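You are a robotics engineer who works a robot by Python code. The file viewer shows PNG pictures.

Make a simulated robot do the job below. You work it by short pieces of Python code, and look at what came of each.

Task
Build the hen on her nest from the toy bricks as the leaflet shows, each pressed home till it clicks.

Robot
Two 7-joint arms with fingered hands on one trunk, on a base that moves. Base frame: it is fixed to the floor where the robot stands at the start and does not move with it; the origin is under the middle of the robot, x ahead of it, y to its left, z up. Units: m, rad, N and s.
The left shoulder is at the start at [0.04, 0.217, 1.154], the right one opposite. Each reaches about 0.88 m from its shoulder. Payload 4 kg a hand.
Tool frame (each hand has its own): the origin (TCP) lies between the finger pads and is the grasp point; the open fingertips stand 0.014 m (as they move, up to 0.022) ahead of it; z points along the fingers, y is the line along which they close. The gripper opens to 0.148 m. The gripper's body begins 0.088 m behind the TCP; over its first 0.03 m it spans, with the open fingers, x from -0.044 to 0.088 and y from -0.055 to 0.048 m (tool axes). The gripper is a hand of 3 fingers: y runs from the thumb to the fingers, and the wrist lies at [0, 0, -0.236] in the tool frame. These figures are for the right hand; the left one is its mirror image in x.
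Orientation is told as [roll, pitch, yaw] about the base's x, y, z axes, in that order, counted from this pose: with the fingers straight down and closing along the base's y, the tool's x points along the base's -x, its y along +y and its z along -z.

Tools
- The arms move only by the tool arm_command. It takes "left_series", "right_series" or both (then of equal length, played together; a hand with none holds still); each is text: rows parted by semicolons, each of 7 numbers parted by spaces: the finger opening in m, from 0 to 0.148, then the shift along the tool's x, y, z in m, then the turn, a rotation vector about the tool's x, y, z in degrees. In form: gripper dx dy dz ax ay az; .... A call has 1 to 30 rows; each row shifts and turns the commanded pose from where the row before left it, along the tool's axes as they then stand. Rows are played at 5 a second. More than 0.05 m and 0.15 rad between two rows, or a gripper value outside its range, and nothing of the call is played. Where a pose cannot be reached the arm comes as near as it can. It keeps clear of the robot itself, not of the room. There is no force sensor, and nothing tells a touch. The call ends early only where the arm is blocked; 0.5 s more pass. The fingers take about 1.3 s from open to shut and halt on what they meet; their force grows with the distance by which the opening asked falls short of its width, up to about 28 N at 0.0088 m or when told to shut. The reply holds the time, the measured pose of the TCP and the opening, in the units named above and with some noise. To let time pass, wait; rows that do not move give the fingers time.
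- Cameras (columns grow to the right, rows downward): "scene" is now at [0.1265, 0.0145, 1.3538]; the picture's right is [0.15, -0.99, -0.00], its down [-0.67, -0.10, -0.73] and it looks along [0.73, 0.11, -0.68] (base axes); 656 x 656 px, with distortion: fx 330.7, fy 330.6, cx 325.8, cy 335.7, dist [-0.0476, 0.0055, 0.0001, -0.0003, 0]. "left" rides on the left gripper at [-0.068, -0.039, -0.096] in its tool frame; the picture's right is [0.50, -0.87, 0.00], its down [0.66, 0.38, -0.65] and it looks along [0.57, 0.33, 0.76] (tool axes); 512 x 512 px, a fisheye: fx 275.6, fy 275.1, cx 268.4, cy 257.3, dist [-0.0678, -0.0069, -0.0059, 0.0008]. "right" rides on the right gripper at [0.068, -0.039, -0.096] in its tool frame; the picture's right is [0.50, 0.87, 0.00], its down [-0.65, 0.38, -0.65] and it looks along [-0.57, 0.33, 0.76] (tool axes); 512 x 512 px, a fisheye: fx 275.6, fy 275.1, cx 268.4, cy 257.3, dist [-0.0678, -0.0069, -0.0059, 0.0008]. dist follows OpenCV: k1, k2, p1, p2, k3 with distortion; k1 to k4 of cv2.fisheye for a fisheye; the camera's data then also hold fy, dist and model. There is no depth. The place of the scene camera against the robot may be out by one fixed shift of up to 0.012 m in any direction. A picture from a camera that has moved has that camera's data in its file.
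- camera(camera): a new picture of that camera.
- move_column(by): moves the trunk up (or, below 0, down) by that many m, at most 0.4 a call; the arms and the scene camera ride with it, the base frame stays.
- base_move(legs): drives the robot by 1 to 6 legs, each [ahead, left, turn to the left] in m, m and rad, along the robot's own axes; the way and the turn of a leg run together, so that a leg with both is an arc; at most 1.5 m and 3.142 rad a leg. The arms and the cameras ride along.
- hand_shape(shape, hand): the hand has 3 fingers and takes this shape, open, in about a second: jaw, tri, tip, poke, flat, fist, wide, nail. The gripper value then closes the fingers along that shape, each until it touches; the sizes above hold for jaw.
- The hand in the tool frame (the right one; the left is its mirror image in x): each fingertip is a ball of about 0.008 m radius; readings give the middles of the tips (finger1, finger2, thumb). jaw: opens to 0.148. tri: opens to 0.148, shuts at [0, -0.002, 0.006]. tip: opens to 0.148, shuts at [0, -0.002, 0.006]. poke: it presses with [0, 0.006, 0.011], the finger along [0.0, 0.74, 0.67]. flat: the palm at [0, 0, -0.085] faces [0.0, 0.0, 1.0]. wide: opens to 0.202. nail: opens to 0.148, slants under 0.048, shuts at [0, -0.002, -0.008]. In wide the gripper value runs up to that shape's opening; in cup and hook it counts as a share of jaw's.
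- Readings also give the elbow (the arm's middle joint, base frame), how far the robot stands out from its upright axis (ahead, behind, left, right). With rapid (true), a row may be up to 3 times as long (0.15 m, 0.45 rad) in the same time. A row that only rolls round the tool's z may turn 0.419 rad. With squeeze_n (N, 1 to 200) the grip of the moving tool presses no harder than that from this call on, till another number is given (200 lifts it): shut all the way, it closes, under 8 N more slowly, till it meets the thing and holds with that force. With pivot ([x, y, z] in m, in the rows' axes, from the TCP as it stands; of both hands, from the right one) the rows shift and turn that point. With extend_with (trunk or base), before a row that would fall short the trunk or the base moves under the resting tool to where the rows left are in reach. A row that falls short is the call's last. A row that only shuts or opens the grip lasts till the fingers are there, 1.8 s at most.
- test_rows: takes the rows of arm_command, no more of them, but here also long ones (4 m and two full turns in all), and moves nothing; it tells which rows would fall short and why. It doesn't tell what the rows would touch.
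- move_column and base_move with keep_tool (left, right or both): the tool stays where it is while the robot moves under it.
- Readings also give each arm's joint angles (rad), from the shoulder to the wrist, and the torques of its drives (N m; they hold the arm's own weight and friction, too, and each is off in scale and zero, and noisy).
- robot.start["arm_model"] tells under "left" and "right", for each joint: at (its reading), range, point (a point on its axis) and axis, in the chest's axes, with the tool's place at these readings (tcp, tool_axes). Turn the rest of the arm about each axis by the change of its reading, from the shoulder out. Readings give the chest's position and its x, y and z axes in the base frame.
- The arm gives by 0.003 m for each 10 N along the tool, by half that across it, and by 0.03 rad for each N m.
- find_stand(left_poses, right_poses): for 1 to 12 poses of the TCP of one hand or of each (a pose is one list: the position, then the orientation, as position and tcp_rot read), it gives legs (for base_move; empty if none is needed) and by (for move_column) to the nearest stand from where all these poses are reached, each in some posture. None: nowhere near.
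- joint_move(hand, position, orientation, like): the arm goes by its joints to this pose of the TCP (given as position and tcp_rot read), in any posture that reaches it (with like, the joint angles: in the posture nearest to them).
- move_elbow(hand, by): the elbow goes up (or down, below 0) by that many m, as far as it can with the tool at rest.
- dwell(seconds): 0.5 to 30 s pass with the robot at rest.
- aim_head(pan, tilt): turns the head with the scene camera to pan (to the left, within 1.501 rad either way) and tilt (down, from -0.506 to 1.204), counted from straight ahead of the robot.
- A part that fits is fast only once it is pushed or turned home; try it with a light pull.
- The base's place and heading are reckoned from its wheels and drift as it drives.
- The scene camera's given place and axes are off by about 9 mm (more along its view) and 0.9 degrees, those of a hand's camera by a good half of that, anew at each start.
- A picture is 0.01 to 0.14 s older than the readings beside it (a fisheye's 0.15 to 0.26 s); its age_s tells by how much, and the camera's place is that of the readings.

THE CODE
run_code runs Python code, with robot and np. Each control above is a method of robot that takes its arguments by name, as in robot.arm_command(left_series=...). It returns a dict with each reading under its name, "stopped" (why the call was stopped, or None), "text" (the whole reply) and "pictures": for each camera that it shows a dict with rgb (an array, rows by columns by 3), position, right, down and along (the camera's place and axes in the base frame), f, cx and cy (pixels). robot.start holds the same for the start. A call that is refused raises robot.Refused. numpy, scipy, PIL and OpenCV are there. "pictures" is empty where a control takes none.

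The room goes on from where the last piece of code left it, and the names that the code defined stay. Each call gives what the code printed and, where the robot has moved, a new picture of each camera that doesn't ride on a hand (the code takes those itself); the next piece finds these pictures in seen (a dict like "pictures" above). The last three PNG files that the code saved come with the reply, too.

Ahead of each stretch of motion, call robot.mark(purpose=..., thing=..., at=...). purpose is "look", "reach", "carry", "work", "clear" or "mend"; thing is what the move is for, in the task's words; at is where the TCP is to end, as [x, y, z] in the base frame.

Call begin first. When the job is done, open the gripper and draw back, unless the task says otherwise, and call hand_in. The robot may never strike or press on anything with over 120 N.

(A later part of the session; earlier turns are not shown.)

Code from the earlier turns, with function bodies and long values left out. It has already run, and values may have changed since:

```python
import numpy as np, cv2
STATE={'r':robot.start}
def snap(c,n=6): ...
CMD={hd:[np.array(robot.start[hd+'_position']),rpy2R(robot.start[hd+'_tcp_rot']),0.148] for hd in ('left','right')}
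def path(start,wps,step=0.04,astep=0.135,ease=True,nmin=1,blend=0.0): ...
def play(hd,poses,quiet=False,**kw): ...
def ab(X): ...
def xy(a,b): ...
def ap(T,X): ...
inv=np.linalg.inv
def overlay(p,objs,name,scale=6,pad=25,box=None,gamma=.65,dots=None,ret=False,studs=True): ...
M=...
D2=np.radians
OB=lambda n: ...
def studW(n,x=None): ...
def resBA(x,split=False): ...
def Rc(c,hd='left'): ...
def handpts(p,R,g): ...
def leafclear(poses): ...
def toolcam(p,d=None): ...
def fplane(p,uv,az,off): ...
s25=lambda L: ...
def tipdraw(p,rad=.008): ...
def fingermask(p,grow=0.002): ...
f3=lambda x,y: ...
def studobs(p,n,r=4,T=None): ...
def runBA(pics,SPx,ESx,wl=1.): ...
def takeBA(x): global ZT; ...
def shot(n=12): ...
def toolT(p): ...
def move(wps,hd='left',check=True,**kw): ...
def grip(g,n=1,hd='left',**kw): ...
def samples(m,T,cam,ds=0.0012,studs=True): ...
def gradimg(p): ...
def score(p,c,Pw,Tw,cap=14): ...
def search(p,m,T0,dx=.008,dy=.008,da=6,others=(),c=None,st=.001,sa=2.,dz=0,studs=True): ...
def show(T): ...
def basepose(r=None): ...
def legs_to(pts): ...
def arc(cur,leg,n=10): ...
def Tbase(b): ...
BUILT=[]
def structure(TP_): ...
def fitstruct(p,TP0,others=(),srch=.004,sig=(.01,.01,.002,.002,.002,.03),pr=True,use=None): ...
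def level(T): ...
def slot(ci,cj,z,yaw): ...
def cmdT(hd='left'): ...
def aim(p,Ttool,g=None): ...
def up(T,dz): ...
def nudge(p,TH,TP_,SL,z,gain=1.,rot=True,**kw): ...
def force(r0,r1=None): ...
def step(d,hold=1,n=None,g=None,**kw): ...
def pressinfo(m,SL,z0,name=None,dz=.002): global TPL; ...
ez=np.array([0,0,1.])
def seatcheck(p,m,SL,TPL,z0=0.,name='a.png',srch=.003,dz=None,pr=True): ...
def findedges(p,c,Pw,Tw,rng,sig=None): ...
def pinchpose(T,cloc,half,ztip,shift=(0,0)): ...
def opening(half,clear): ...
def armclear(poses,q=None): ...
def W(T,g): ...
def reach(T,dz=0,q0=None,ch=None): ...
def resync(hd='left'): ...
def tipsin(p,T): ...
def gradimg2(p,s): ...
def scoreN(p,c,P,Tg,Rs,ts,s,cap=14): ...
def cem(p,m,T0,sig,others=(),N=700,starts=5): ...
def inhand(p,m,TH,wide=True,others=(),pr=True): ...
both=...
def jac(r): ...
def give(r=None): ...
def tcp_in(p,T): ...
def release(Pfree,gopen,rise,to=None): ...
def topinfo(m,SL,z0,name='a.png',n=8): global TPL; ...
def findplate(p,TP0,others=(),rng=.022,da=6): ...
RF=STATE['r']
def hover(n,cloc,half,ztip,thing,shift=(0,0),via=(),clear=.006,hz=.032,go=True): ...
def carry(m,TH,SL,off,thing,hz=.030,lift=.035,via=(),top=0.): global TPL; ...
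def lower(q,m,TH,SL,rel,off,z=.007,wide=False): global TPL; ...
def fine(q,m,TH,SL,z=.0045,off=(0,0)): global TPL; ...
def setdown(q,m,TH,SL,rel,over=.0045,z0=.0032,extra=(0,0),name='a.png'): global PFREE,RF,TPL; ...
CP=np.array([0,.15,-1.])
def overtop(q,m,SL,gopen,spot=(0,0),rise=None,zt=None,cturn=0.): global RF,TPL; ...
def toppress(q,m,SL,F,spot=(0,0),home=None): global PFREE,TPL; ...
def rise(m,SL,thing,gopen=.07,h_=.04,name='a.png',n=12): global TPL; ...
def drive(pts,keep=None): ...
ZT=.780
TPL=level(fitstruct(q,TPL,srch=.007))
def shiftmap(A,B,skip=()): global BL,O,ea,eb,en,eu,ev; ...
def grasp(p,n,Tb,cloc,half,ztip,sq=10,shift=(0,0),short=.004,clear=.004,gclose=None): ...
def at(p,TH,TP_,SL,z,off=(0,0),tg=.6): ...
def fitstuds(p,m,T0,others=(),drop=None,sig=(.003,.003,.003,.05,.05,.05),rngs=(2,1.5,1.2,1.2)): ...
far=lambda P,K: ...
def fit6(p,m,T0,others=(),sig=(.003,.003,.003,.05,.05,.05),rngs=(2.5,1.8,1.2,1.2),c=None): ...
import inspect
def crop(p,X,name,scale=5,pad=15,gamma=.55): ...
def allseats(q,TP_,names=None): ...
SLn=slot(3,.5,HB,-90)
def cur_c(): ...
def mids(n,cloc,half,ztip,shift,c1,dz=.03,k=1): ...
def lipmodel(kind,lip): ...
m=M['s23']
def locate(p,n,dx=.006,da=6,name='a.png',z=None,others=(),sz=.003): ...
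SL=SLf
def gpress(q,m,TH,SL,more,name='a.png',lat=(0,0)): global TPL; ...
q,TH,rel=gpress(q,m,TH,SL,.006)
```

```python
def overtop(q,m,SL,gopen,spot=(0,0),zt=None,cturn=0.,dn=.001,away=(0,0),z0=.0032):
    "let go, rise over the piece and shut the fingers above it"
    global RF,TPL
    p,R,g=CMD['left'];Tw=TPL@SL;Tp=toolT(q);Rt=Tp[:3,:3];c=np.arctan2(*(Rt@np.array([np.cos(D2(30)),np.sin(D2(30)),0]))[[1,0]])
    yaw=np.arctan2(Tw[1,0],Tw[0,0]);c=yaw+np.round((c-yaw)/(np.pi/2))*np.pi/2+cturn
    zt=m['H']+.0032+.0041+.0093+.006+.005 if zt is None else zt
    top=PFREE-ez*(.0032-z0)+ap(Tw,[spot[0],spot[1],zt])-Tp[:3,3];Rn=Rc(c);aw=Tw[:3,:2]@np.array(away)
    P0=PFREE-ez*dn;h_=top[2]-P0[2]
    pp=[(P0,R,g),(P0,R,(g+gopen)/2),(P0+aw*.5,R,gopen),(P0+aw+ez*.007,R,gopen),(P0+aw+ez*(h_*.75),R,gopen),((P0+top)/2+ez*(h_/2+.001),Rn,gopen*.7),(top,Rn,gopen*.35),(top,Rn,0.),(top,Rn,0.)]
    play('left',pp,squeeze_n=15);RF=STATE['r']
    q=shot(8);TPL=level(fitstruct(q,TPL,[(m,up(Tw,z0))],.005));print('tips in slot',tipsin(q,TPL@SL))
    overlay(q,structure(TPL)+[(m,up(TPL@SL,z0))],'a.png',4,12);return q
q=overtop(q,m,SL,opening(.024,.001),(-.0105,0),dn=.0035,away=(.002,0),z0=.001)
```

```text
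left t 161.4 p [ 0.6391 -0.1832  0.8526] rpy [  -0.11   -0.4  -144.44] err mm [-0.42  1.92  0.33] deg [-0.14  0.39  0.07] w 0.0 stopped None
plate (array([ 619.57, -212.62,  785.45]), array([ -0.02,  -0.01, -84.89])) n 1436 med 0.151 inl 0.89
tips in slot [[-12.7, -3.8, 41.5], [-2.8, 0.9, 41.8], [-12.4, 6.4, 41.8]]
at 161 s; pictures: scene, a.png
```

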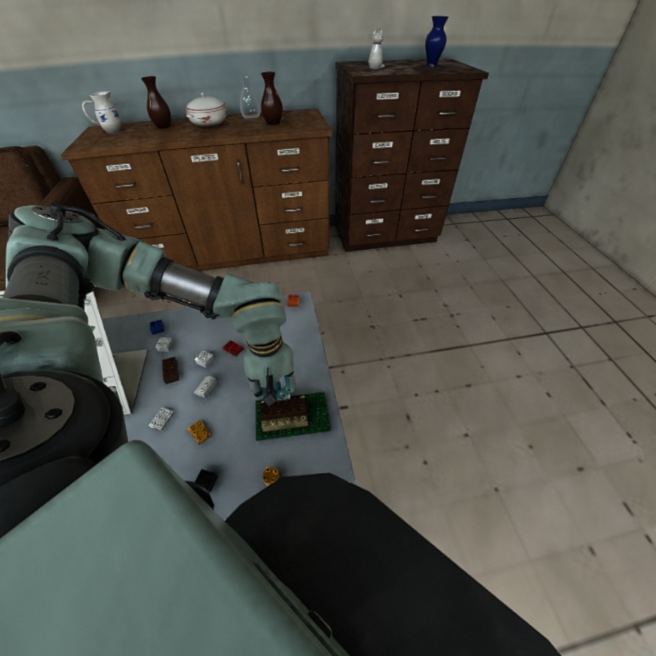

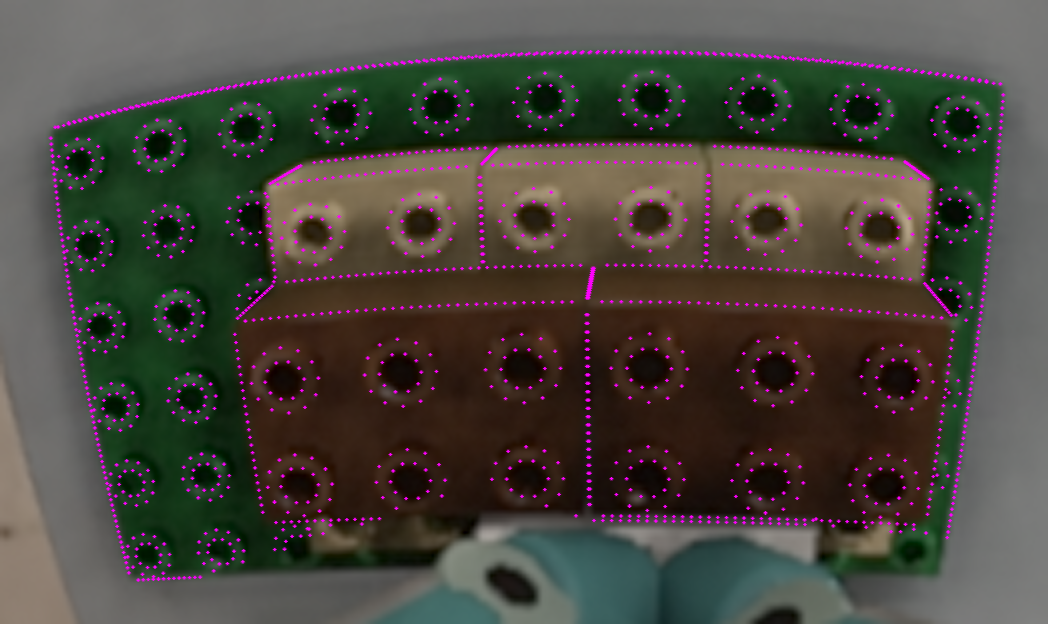

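```python
q=toppress(q,m,SL,26,(-.0095,0))
q,rel=rise(m,SL,'white slope',opening(.024,.006))
```

```text
left t 163.1 p [ 0.6405 -0.1869  0.8425] rpy [   0.34   -0.06 -144.39] err mm [ 1.07 -2.72 10.55] deg [-0.31 -0.15  0.12] w 0.0 stopped None
plate (array([ 621.04, -212.52,  785.2 ]), array([  0.  ,  -0.02, -84.82])) n 1335 med 0.161 inl 0.88
F [ 1.5  2.5 24.3] tips in slot [[-13.2, -7.4, 32.0], [-3.3, -1.3, 33.0], [-12.2, 3.3, 31.9]]
left t 165.1 p [ 0.6387 -0.1884  0.8868] rpy [  -0.11   -0.29 -144.39] err mm [-0.73 -2.1   0.73] deg [-0.07  0.3   0.12] w 0.0714 stopped None
plate (array([ 619.95, -212.72,  785.22]), array([ -0.02,  -0.02, -84.83])) n 1496 med 0.152 inl 0.91
score 11.5 n 224 inl 0.98 in slot: mm, deg (array([-0.  , -0.06,  0.42]), array([ 0.15, -0.37,  0.09])) bottom z 0.3..0.6
at 165 s; pictures: scene, a.png
```

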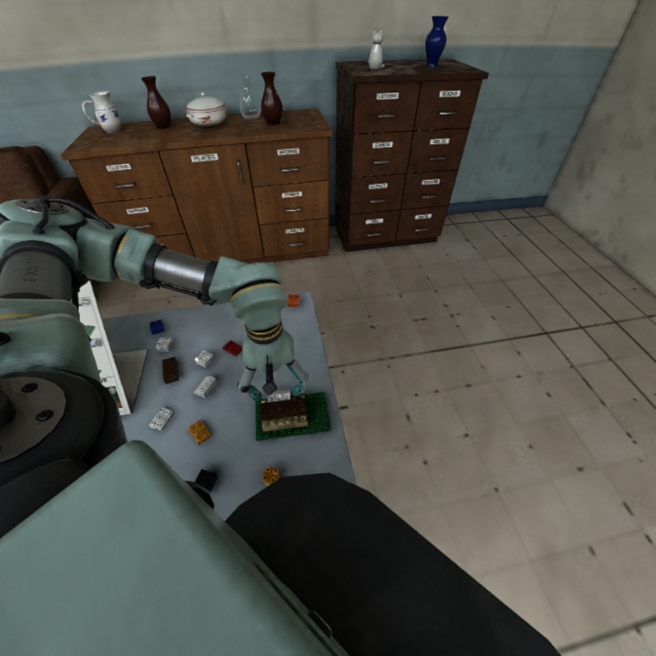

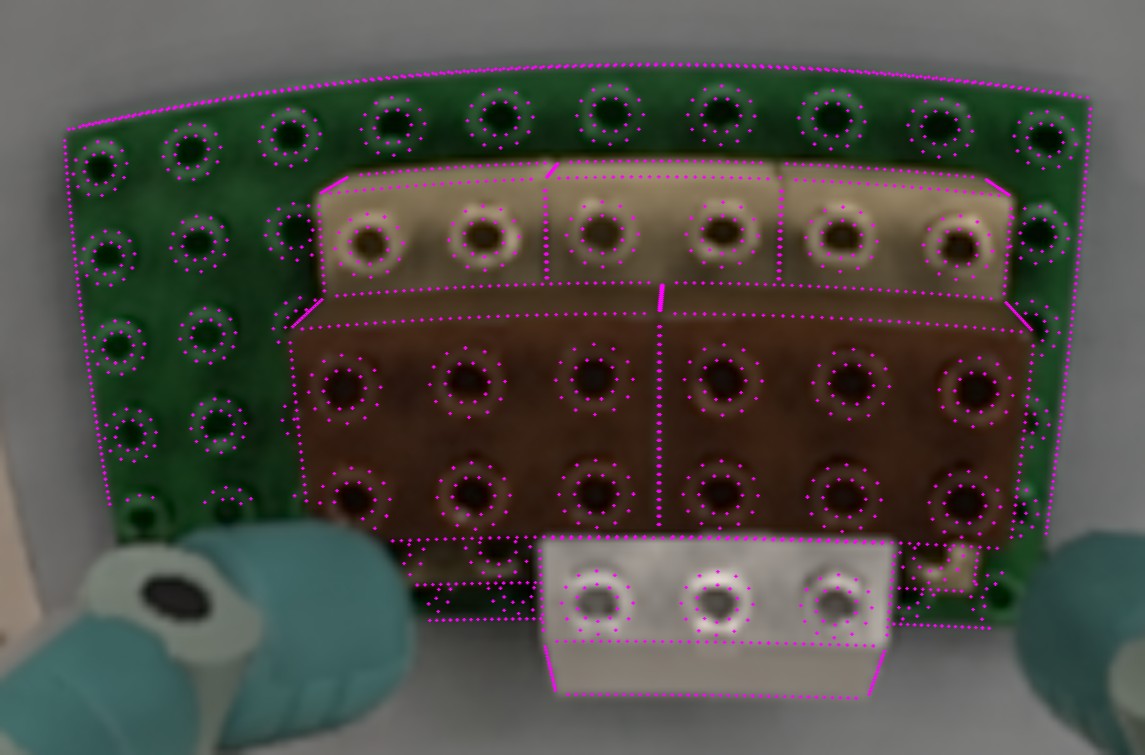

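```python
BUILT.append(('wingF',m,SL))
p=hover('ws1',0,.024,.015,'second white slope',(-.005,0))
Tb=locate(p,'ws1',.01,10)
```

```text
12 every row is in reach leaflet 0.085 (np.float64(0.108), array([ 1.16,  1.67, -1.88,  1.86, -2.04,  1.02, -2.31]), np.float64(0.0))
left t 167.7 p [0.7075 0.0035 0.8339] rpy [ -0.11  -0.17 -85.54] err mm [-1.16 -1.32  0.9 ] deg [-0.18  0.1  -0.02] w 0.0715 stopped None
[1.185, 1.693, -1.892, 1.881, -2.046, 1.035, -2.32]
ws1 score 9.2 moved [1.5 3.3] (array([704.34,  -4.02, 776.68]), array([ 0.  ,  0.  , 63.42])) 268 0.97
at 168 s; pictures: scene, a.png
```

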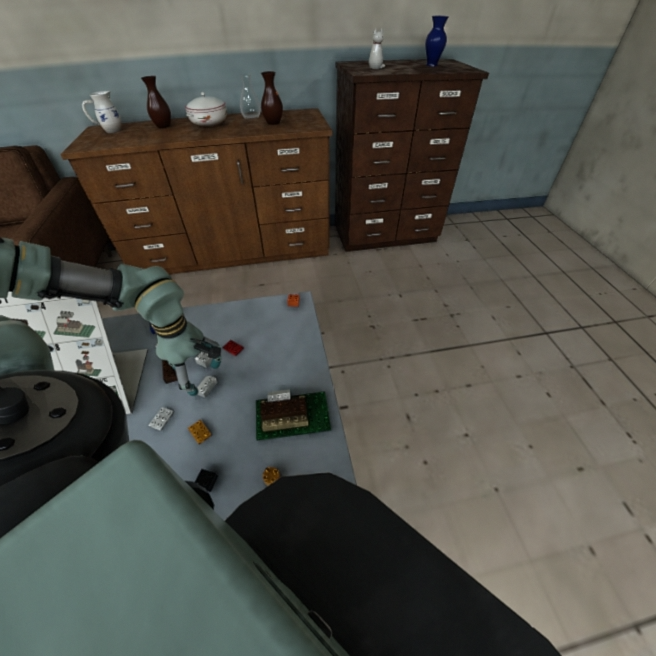

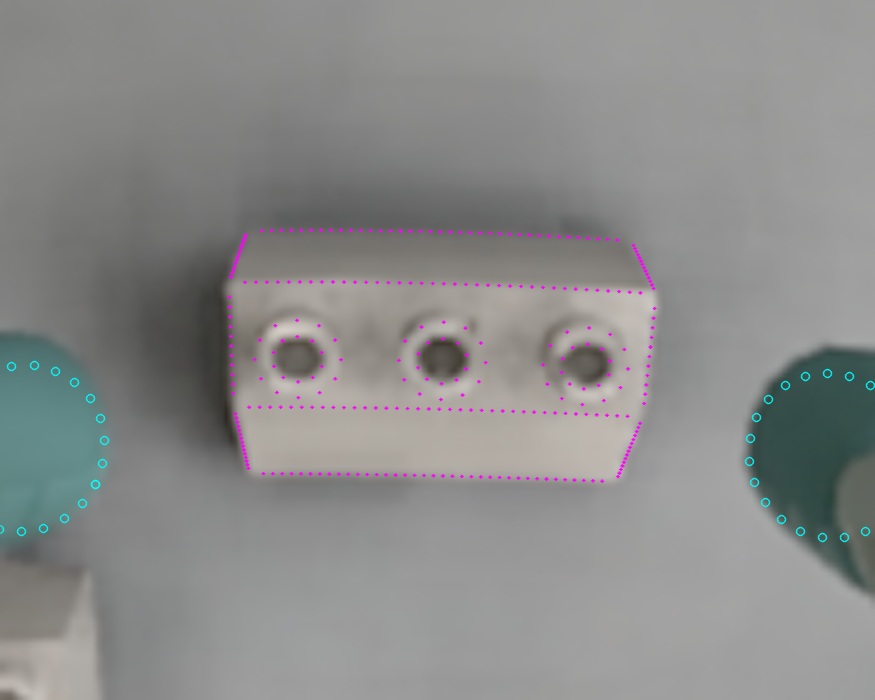

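```python
s_=inspect.getsource(hover).replace('pp+=[pp[-1]]\n','pp+=[pp[-1]]*2\n');HOV=s_;exec(s_)
Tb[:3,3]+=[-.0005,-.0015,.0028]
TH=grasp(p,'ws1',Tb,0,.024,.0152,12,(-.005,0))
```

```text
ws1 score 11.1 moved [-0.8 -1.2] (array([703.5 ,  -5.26, 779.12]), array([ 0.  ,  0.  , 63.59])) 262 0.98
 tips before closing [[-7.7, -36.9, 16.0], [54.9, 0.3, 16.7], [-7.6, 36.0, 16.4]]
 rest mm [ 0.3  0.4 -1.4]
left t 170.9 p [0.7087 0.0061 0.7986] rpy [ -0.06  -0.06 -86.34] err mm [ 0.14 -1.56 -0.12] deg [-0.17  0.14  0.17] w 0.0463 stopped None
[[-0.0251, 0.0212, 0.0051], [0.0129, 0.0066, -0.0003], [-0.0001, -0.0327, 0.0059]]
score 10.1 n 220 med 0.163 inl 0.92 sd deg [0.29 0.18 0.2 ] 
 tips in piece [[-5.8, -29.8, 13.6], [23.6, -1.3, 17.6], [-4.4, 29.7, 13.9]] world (array([706.6 ,  -0.81, 781.43]), array([-0.89, -3.7 , 70.14]))
at 171 s; pictures: scene, b.png
```

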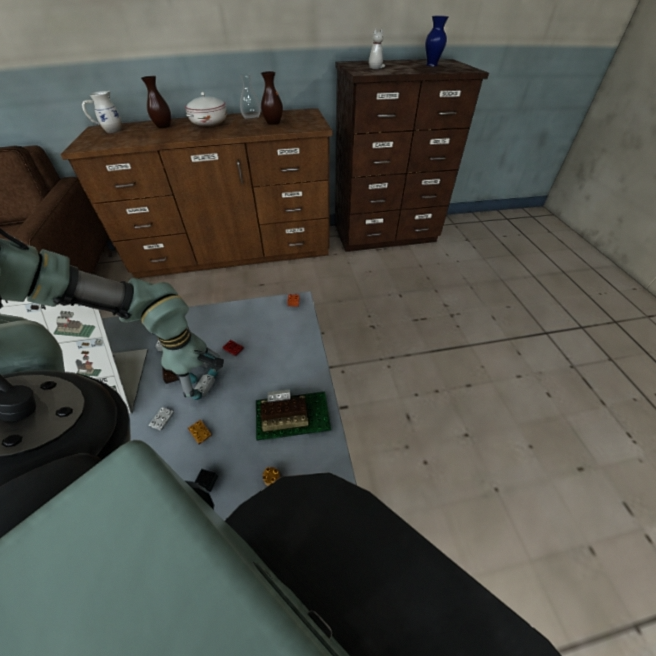

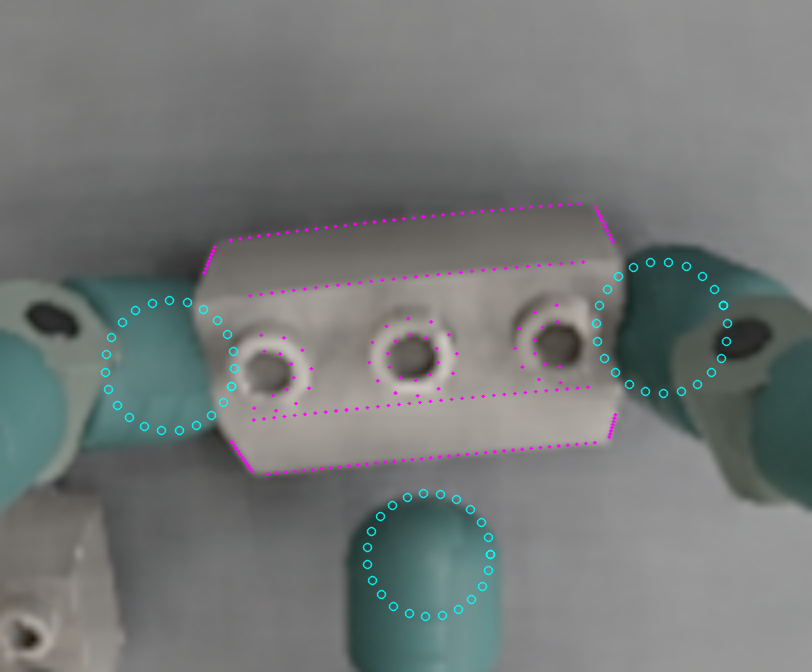

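```python
SL=SLn
q,TH,rel=carry(m,TH,SL,(.005,0),'second white slope',hz=.026,lift=.06)
```

```text
22 every row is in reach leaflet 0.088 (np.float64(0.102), array([ 1.19,  1.25, -1.85,  2.37, -2.56,  1.47,  0.63]), np.float64(0.0))
left t 175.6 p [ 0.5696 -0.1936  0.8524] rpy [ 0.   -0.06 35.12] err mm [ 0.09 -0.41  1.78] deg [ 0.03 -0.05 -0.05] w 0.0463 stopped None
[1.19, 1.258, -1.854, 2.391, -2.576, 1.471, 0.639] [[-0.0278, 0.0181, 0.0056], [0.0129, 0.0066, -0.0003], [-0.0001, -0.0327, 0.0059]]
score 10.9 n 213 med 0.203 inl 0.9 sd deg [0.29 0.19 0.22] 
 tips in piece [[-4.6, -28.9, 14.3], [25.7, 0.7, 19.6], [-4.8, 29.0, 14.5]] world (array([ 579.05, -190.82,  833.1 ]), array([  -0.5 ,   -1.74, -173.63]))
plate (array([ 617.26, -211.39,  786.48]), array([  0.02,  -0.07, -84.88])) n 1434 med 0.133 inl 0.91
piece in its slot: mm, deg (array([ 4.21,  0.16, 27.46]), array([-0.57, -1.75,  1.26]))
at 176 s; pictures: scene, a.png
```

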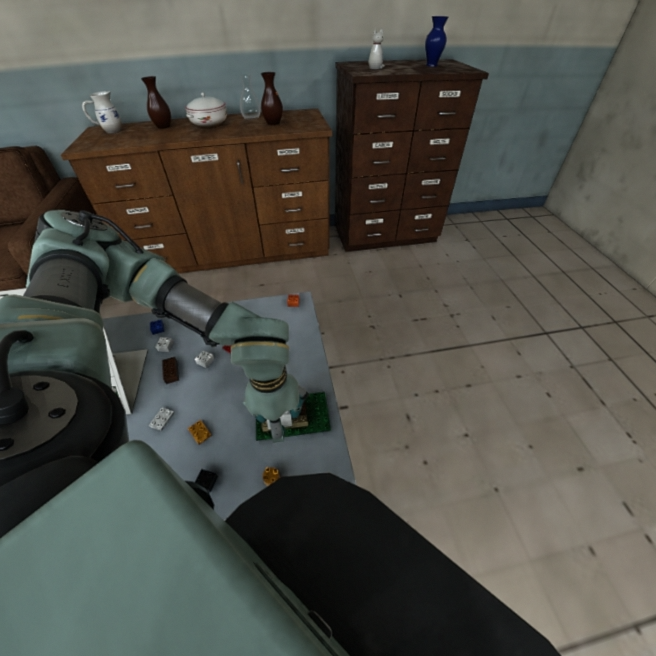

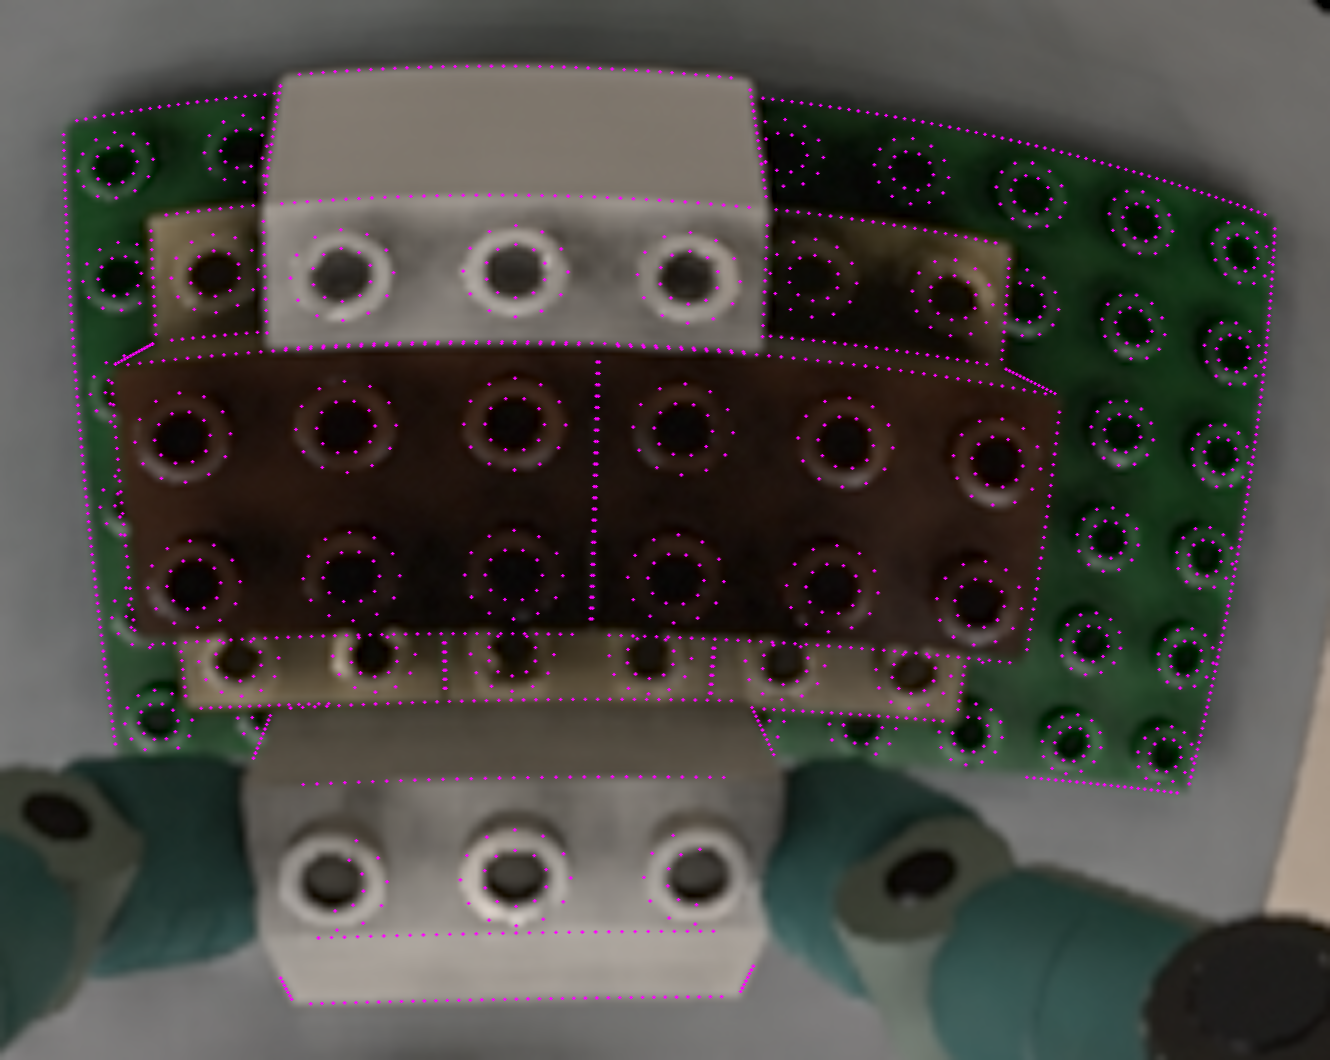

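```python
q,TH,rel=lower(q,m,TH,SL,rel,(.002,0))
```

```text
left t 176.8 p [ 0.5709 -0.1925  0.8316] rpy [-0.92 -0.57 34.03] err mm [-0.41  0.09  1.59] deg [-0.23  0.08  0.1 ] w 0.0463 stopped None
score 11.7 n 162 med 0.169 inl 0.91 sd deg [0.29 0.24 0.23] 
 tips in piece [[-4.8, -28.9, 14.7], [25.7, 0.6, 19.7], [-4.7, 29.0, 14.8]] world (array([ 582.49, -190.94,  812.01]), array([   0.24,   -1.16, -174.36]))
plate (array([ 618.49, -211.98,  785.  ]), array([  0.03,  -0.07, -84.76])) n 1246 med 0.136 inl 0.92
piece in its slot: mm, deg (array([ 1.9 , -0.21,  7.86]), array([ 0.17, -1.19,  0.39]))
at 177 s; pictures: scene, a.png
```

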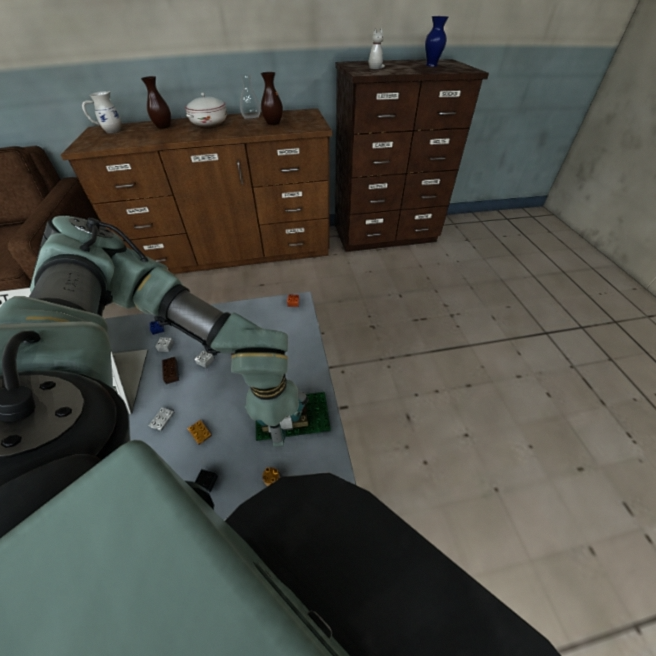

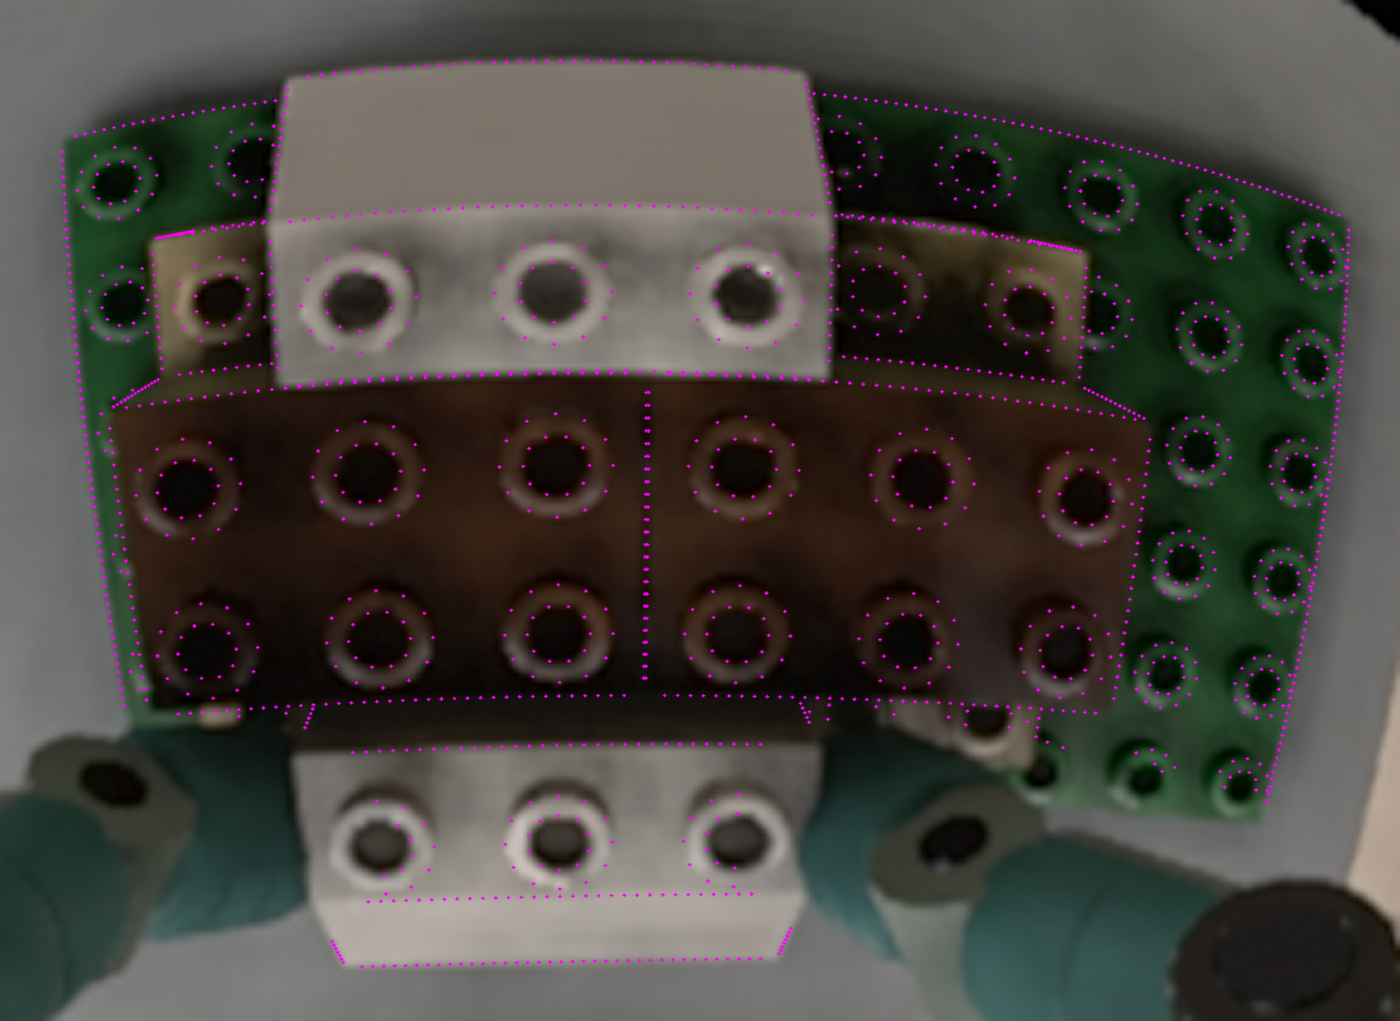

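```python
q,TH,rel=fine(q,m,TH,SL,z=.005,off=(.0003,0))
```

```text
left t 177.7 p [ 0.5729 -0.1929  0.8278] rpy [-1.09 -1.32 33.75] err mm [ 0.2  -0.22  0.73] deg [-0.17  0.04  0.2 ] w 0.0463 stopped None
score 11.9 n 161 med 0.161 inl 0.91 sd deg [0.29 0.24 0.23] 
 tips in piece [[-4.7, -28.9, 14.5], [25.7, 0.6, 19.6], [-4.7, 29.0, 14.6]] world (array([ 583.91, -190.66,  809.3 ]), array([  -0.13,   -0.21, -174.95]))
plate (array([ 618.23, -211.97,  786.31]), array([  0.05,  -0.05, -84.89])) n 1139 med 0.144 inl 0.92
piece in its slot: mm, deg (array([ 0.26, -0.27,  3.84]), array([-0.17, -0.26, -0.06]))
at 178 s; pictures: scene, a.png
```

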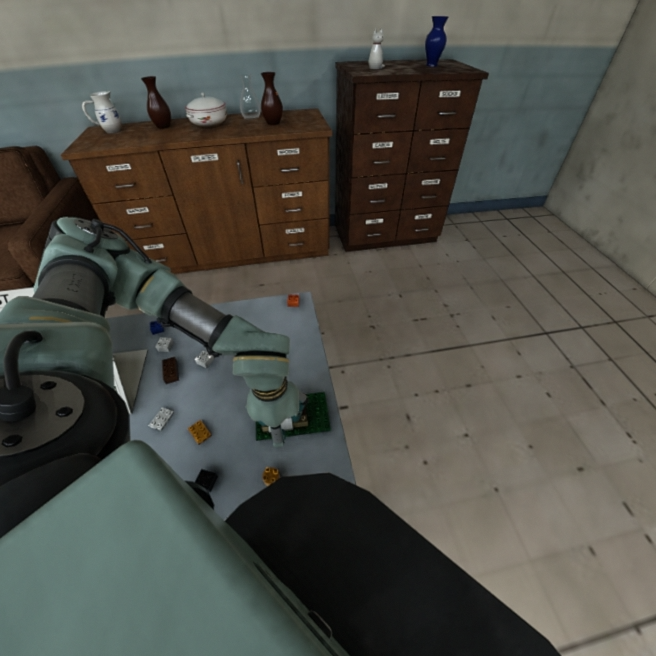

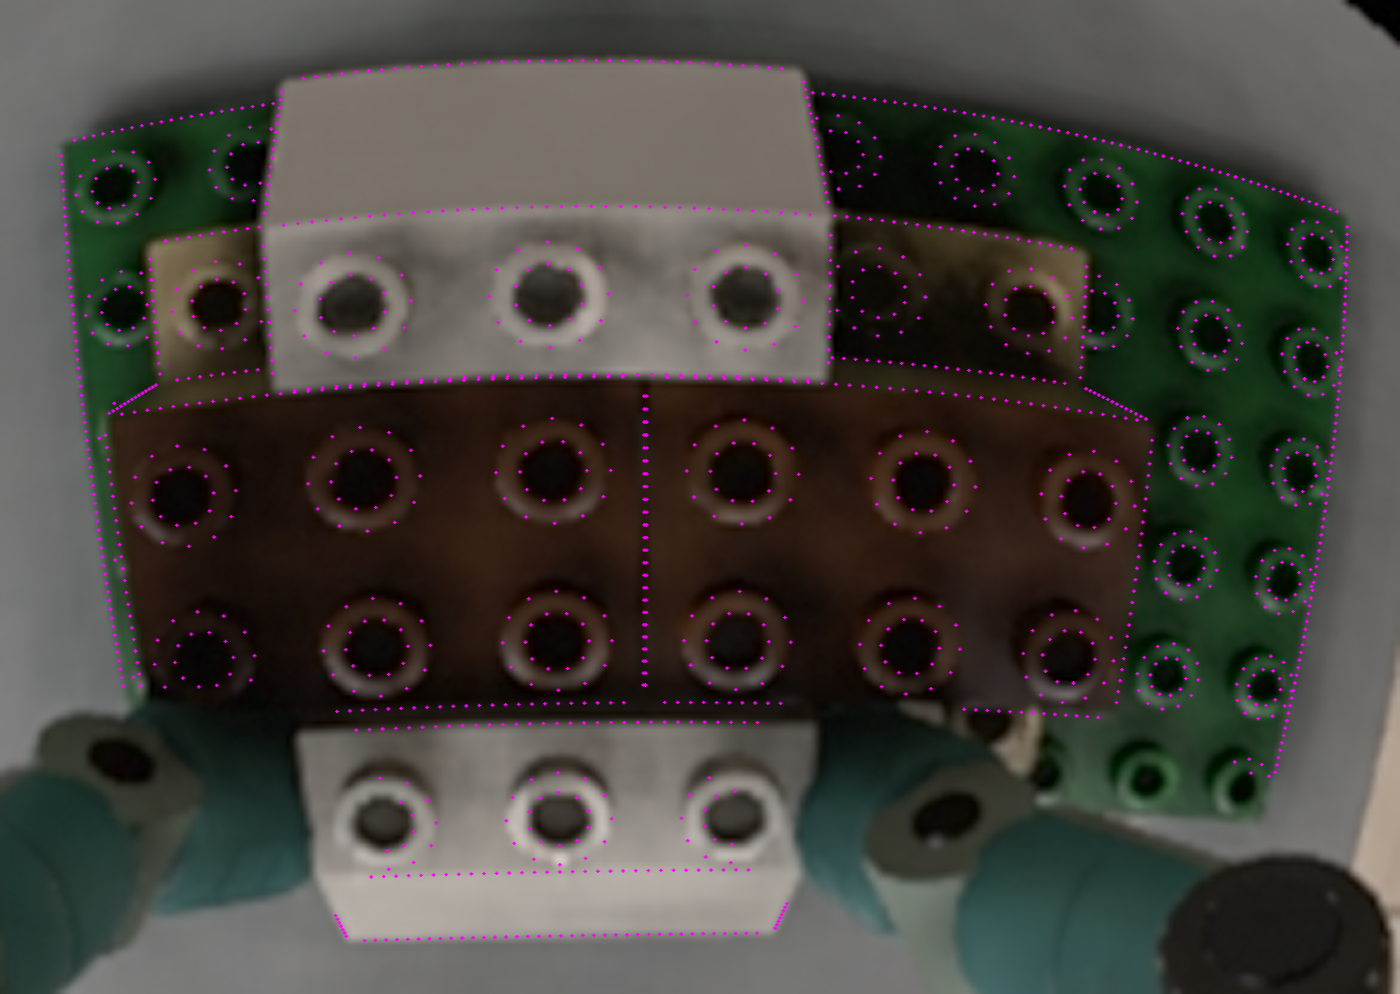

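```python
robot.mark(purpose='work',thing='second white slope',at=list(map(float,(TPL@SL@inv(TH))[:3,3])))
q,TH,rel=setdown(q,m,TH,SL,rel,over=.010)
```

```text
left t 179.0 p [ 0.5732 -0.1936  0.8228] rpy [-1.26 -1.66 33.75] err mm [ 0.21 -2.18  6.38] deg [-0.12 -0.34  0.2 ] w 0.0463 stopped None
F [ 0.   1.4 11.7] [[-0.0288, 0.0167, 0.0062], [0.0129, 0.0066, -0.0003], [-0.0001, -0.0327, 0.0059]]
score 11.6 n 148 med 0.106 inl 0.86 sd deg [0.28 0.22 0.27] 
 tips in piece [[-5.8, -28.1, 13.5], [25.2, 1.2, 21.5], [-5.2, 29.0, 13.9]] world (array([ 584.42, -190.96,  804.26]), array([   0.24,    4.77, -175.63]))
plate (array([ 619.11, -212.4 ,  786.15]), array([  0.03,  -0.09, -85.3 ])) n 1126 med 0.157 inl 0.92
piece in its slot: mm, deg (array([ 0.81, -0.19, -1.04]), array([ 0.15,  4.74, -0.34]))
at 179 s; pictures: scene, a.png
```

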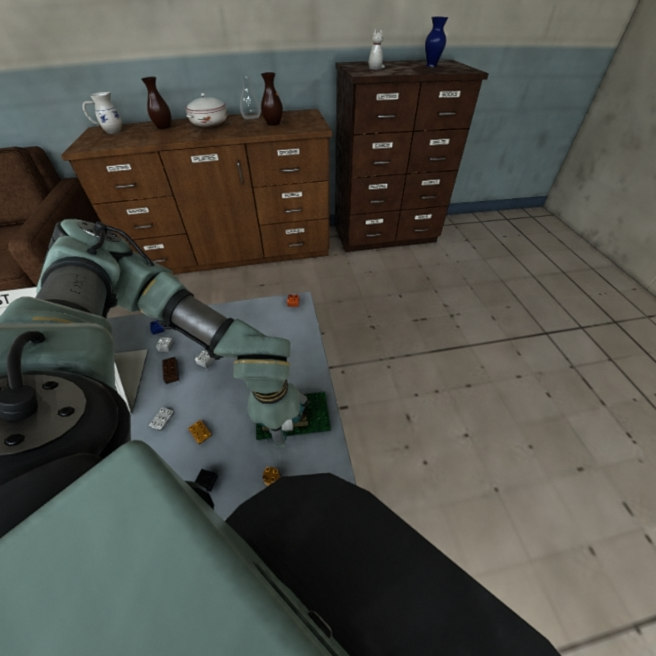

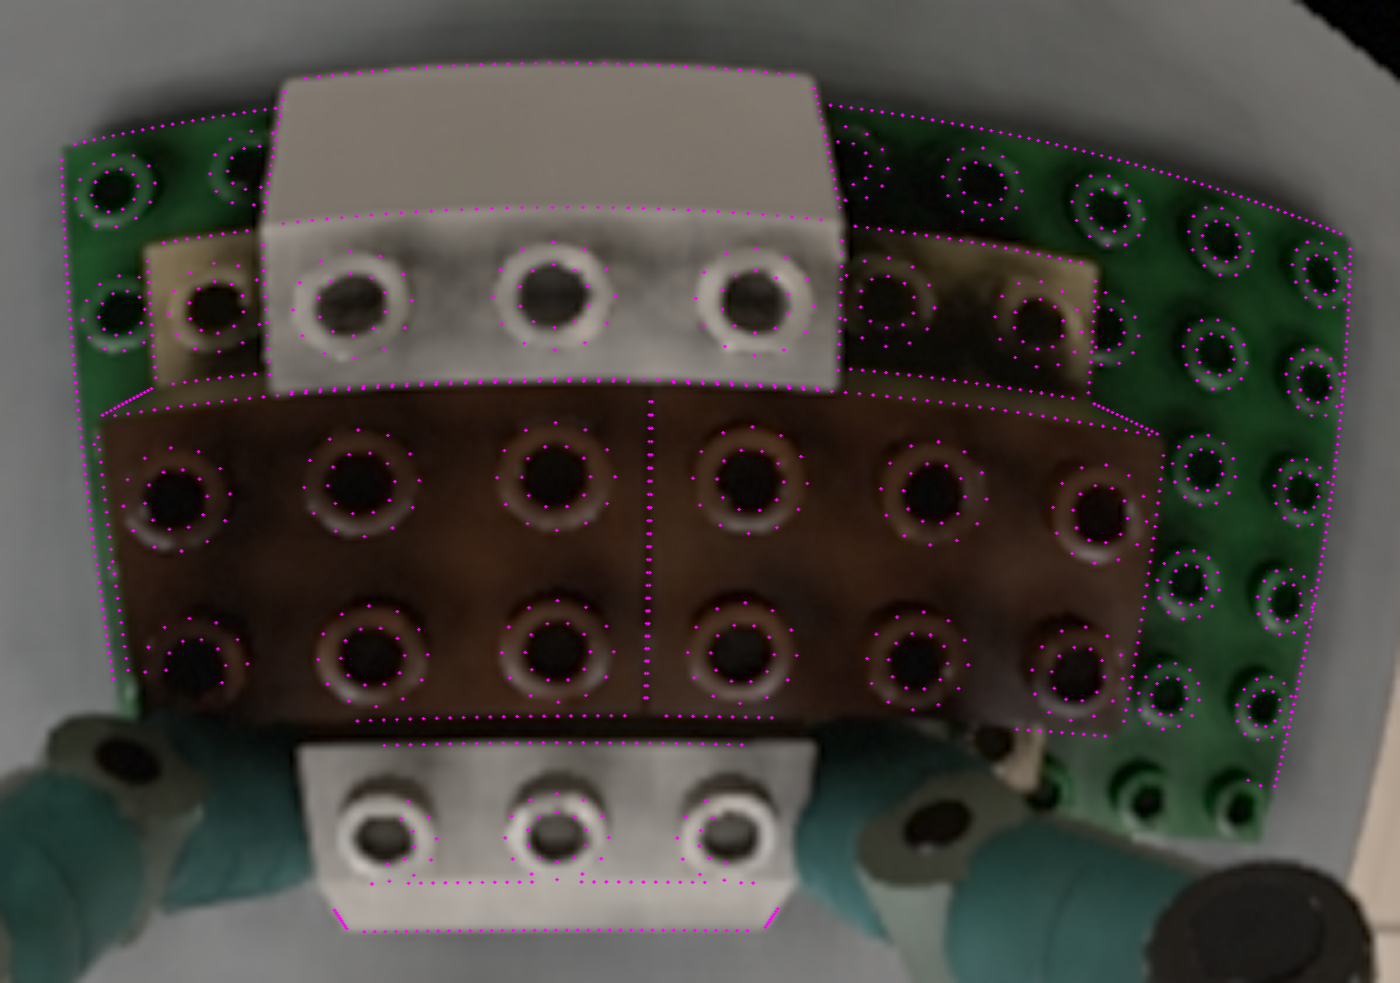

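```python
q=overtop(q,m,SL,opening(.024,.001),(-.0105,0),dn=.004,away=(.002,0),z0=.001)
```

```text
left t 183.2 p [ 0.5954 -0.1922  0.8542] rpy [-0.06 -0.06 34.66] err mm [-1.2  -1.43  1.67] deg [-0.01 -0.08 -0.04] w 0.0 stopped None
plate (array([ 620.08, -213.23,  785.34]), array([ -0.02,  -0.05, -85.31])) n 1347 med 0.148 inl 0.95
tips in slot [[-12.9, -5.6, 44.3], [-2.8, -0.1, 44.2], [-12.7, 4.5, 43.6]]
at 183 s; pictures: scene, a.png
```

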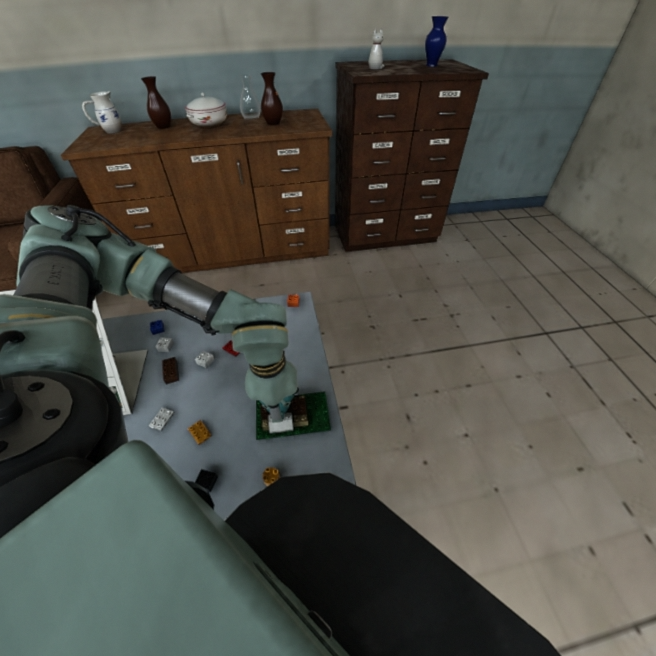

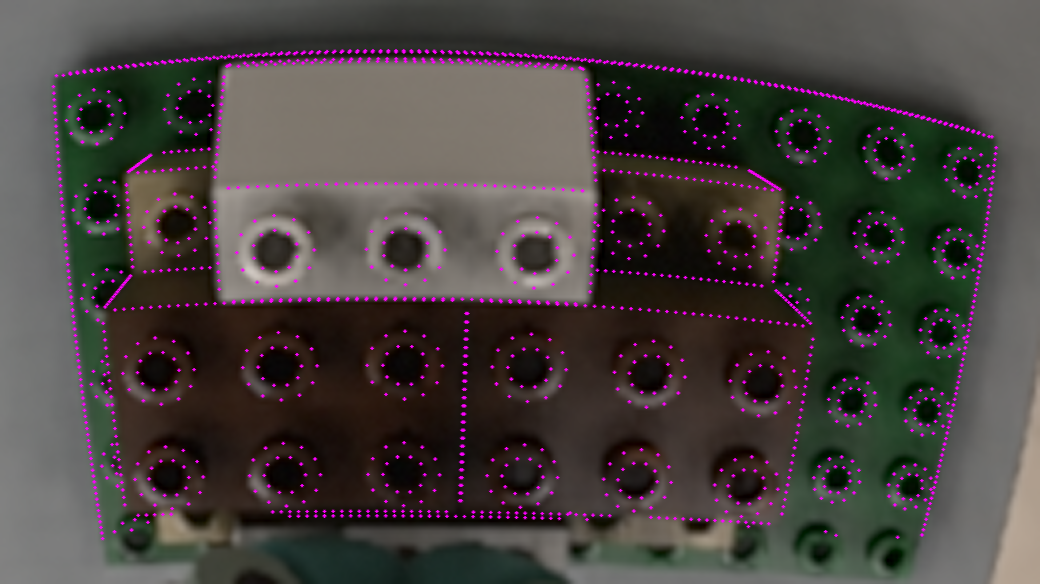

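```python
q=toppress(q,m,SL,28,(-.0097,0))
q,rel=rise(m,SL,'second white slope',opening(.016,.006))
```

```text
left t 184.5 p [ 0.5959 -0.1914  0.8424] rpy [-0.23  0.   34.49] err mm [-0.97 -2.5  13.37] deg [-0.19 -0.13 -0.21] w 0.0 stopped None
plate (array([ 620.16, -213.74,  785.27]), array([ -0.01,  -0.06, -85.31])) n 1169 med 0.138 inl 0.94
F [-0.1  5.9 34.1] tips in slot [[-13.7, -4.7, 29.7], [-4.6, -0.9, 32.6], [-12.9, 4.6, 30.6]]
left t 186.4 p [ 0.5957 -0.1936  0.8847] rpy [ 0.11  0.   34.72] err mm [-1.17 -2.45  0.71] deg [0.09 0.07 0.02] w 0.0527 stopped None
plate (array([ 620.57, -212.42,  786.02]), array([  0.01,  -0.02, -85.2 ])) n 1375 med 0.116 inl 0.93
score 12.2 n 216 inl 0.99 in slot: mm, deg (array([ 0.12, -0.08, -0.18]), array([ 0.04, -0.09,  0.1 ])) bottom z -0.2..-0.1
at 186 s; pictures: scene, a.png
```

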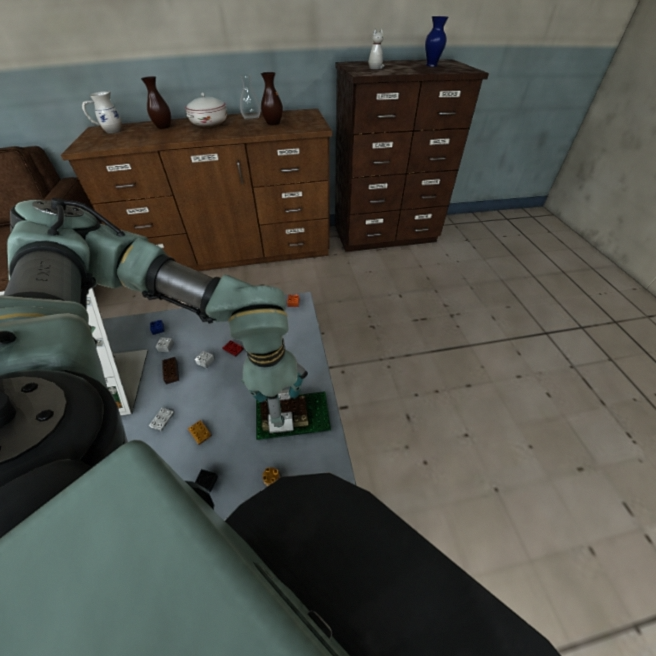

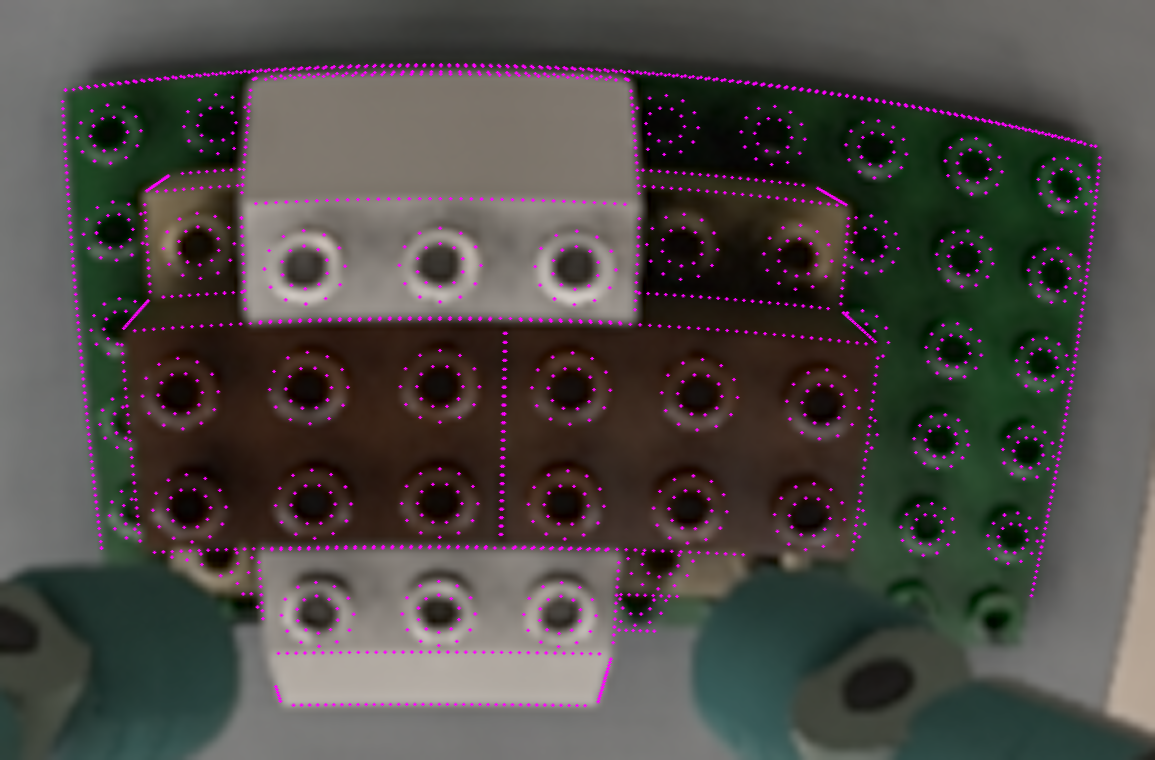

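```python
BUILT.append(('wingN',m,SL))
print(M['b24']['nx'],M['b24']['ny'])
T=OB('br24')[1]
for cl in (90,-90):
    Tg=pinchpose(T,cl,.032,.017);g=opening(.032,.006)
    pp=[W(up(Tg,z),g) for z in (0,.016,.032,.06)];print(cl,leafclear(pp).round(3),armclear(path(CMD['left'],pp[::-1])))
    X,r=handpts(*pp[0]);print(np.c_[ab(X[:,:2]),X[:,2],r].round(3))
s=snap('scene',8);crop(s,np.array([np.r_[xy(a,b),ZT] for a in (.2,.6) for b in (.2,.6)]),'b.png',8,10,.8)
```

```text
4 2
90 [-0.009 -0.003 -0.002 -0.001] (np.float64(-0.005), array([ 1.21,  1.68, -2.09,  1.49, -1.63,  0.82, -2.03]), np.float64(0.0001))
[[0.348 0.461 0.797 0.011]
 [0.345 0.479 0.838 0.016]
 [0.408 0.391 0.797 0.011]
 [0.425 0.385 0.838 0.016]
 [0.317 0.375 0.797 0.011]
 [0.303 0.363 0.838 0.016]
 [0.373 0.324 0.908 0.035]
 [0.358 0.409 0.923 0.055]
 [0.358 0.409 1.043 0.075]]
-90 [-0.011 -0.017 -0.021 -0.018] (np.float64(0.033), array([ 1.21,  1.61, -2.03,  1.51, -1.72,  0.88,  1.23]), np.float64(0.0))
[[0.375 0.311 0.797 0.011]
 [0.379 0.293 0.838 0.016]
 [0.316 0.381 0.797 0.011]
 [0.299 0.388 0.838 0.016]
 [0.407 0.398 0.797 0.011]
 [0.421 0.41  0.838 0.016]
 [0.35  0.449 0.908 0.035]
 [0.366 0.363 0.923 0.055]
 [0.366 0.363 1.043 0.075]]
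at 186 s; pictures: b.png
```

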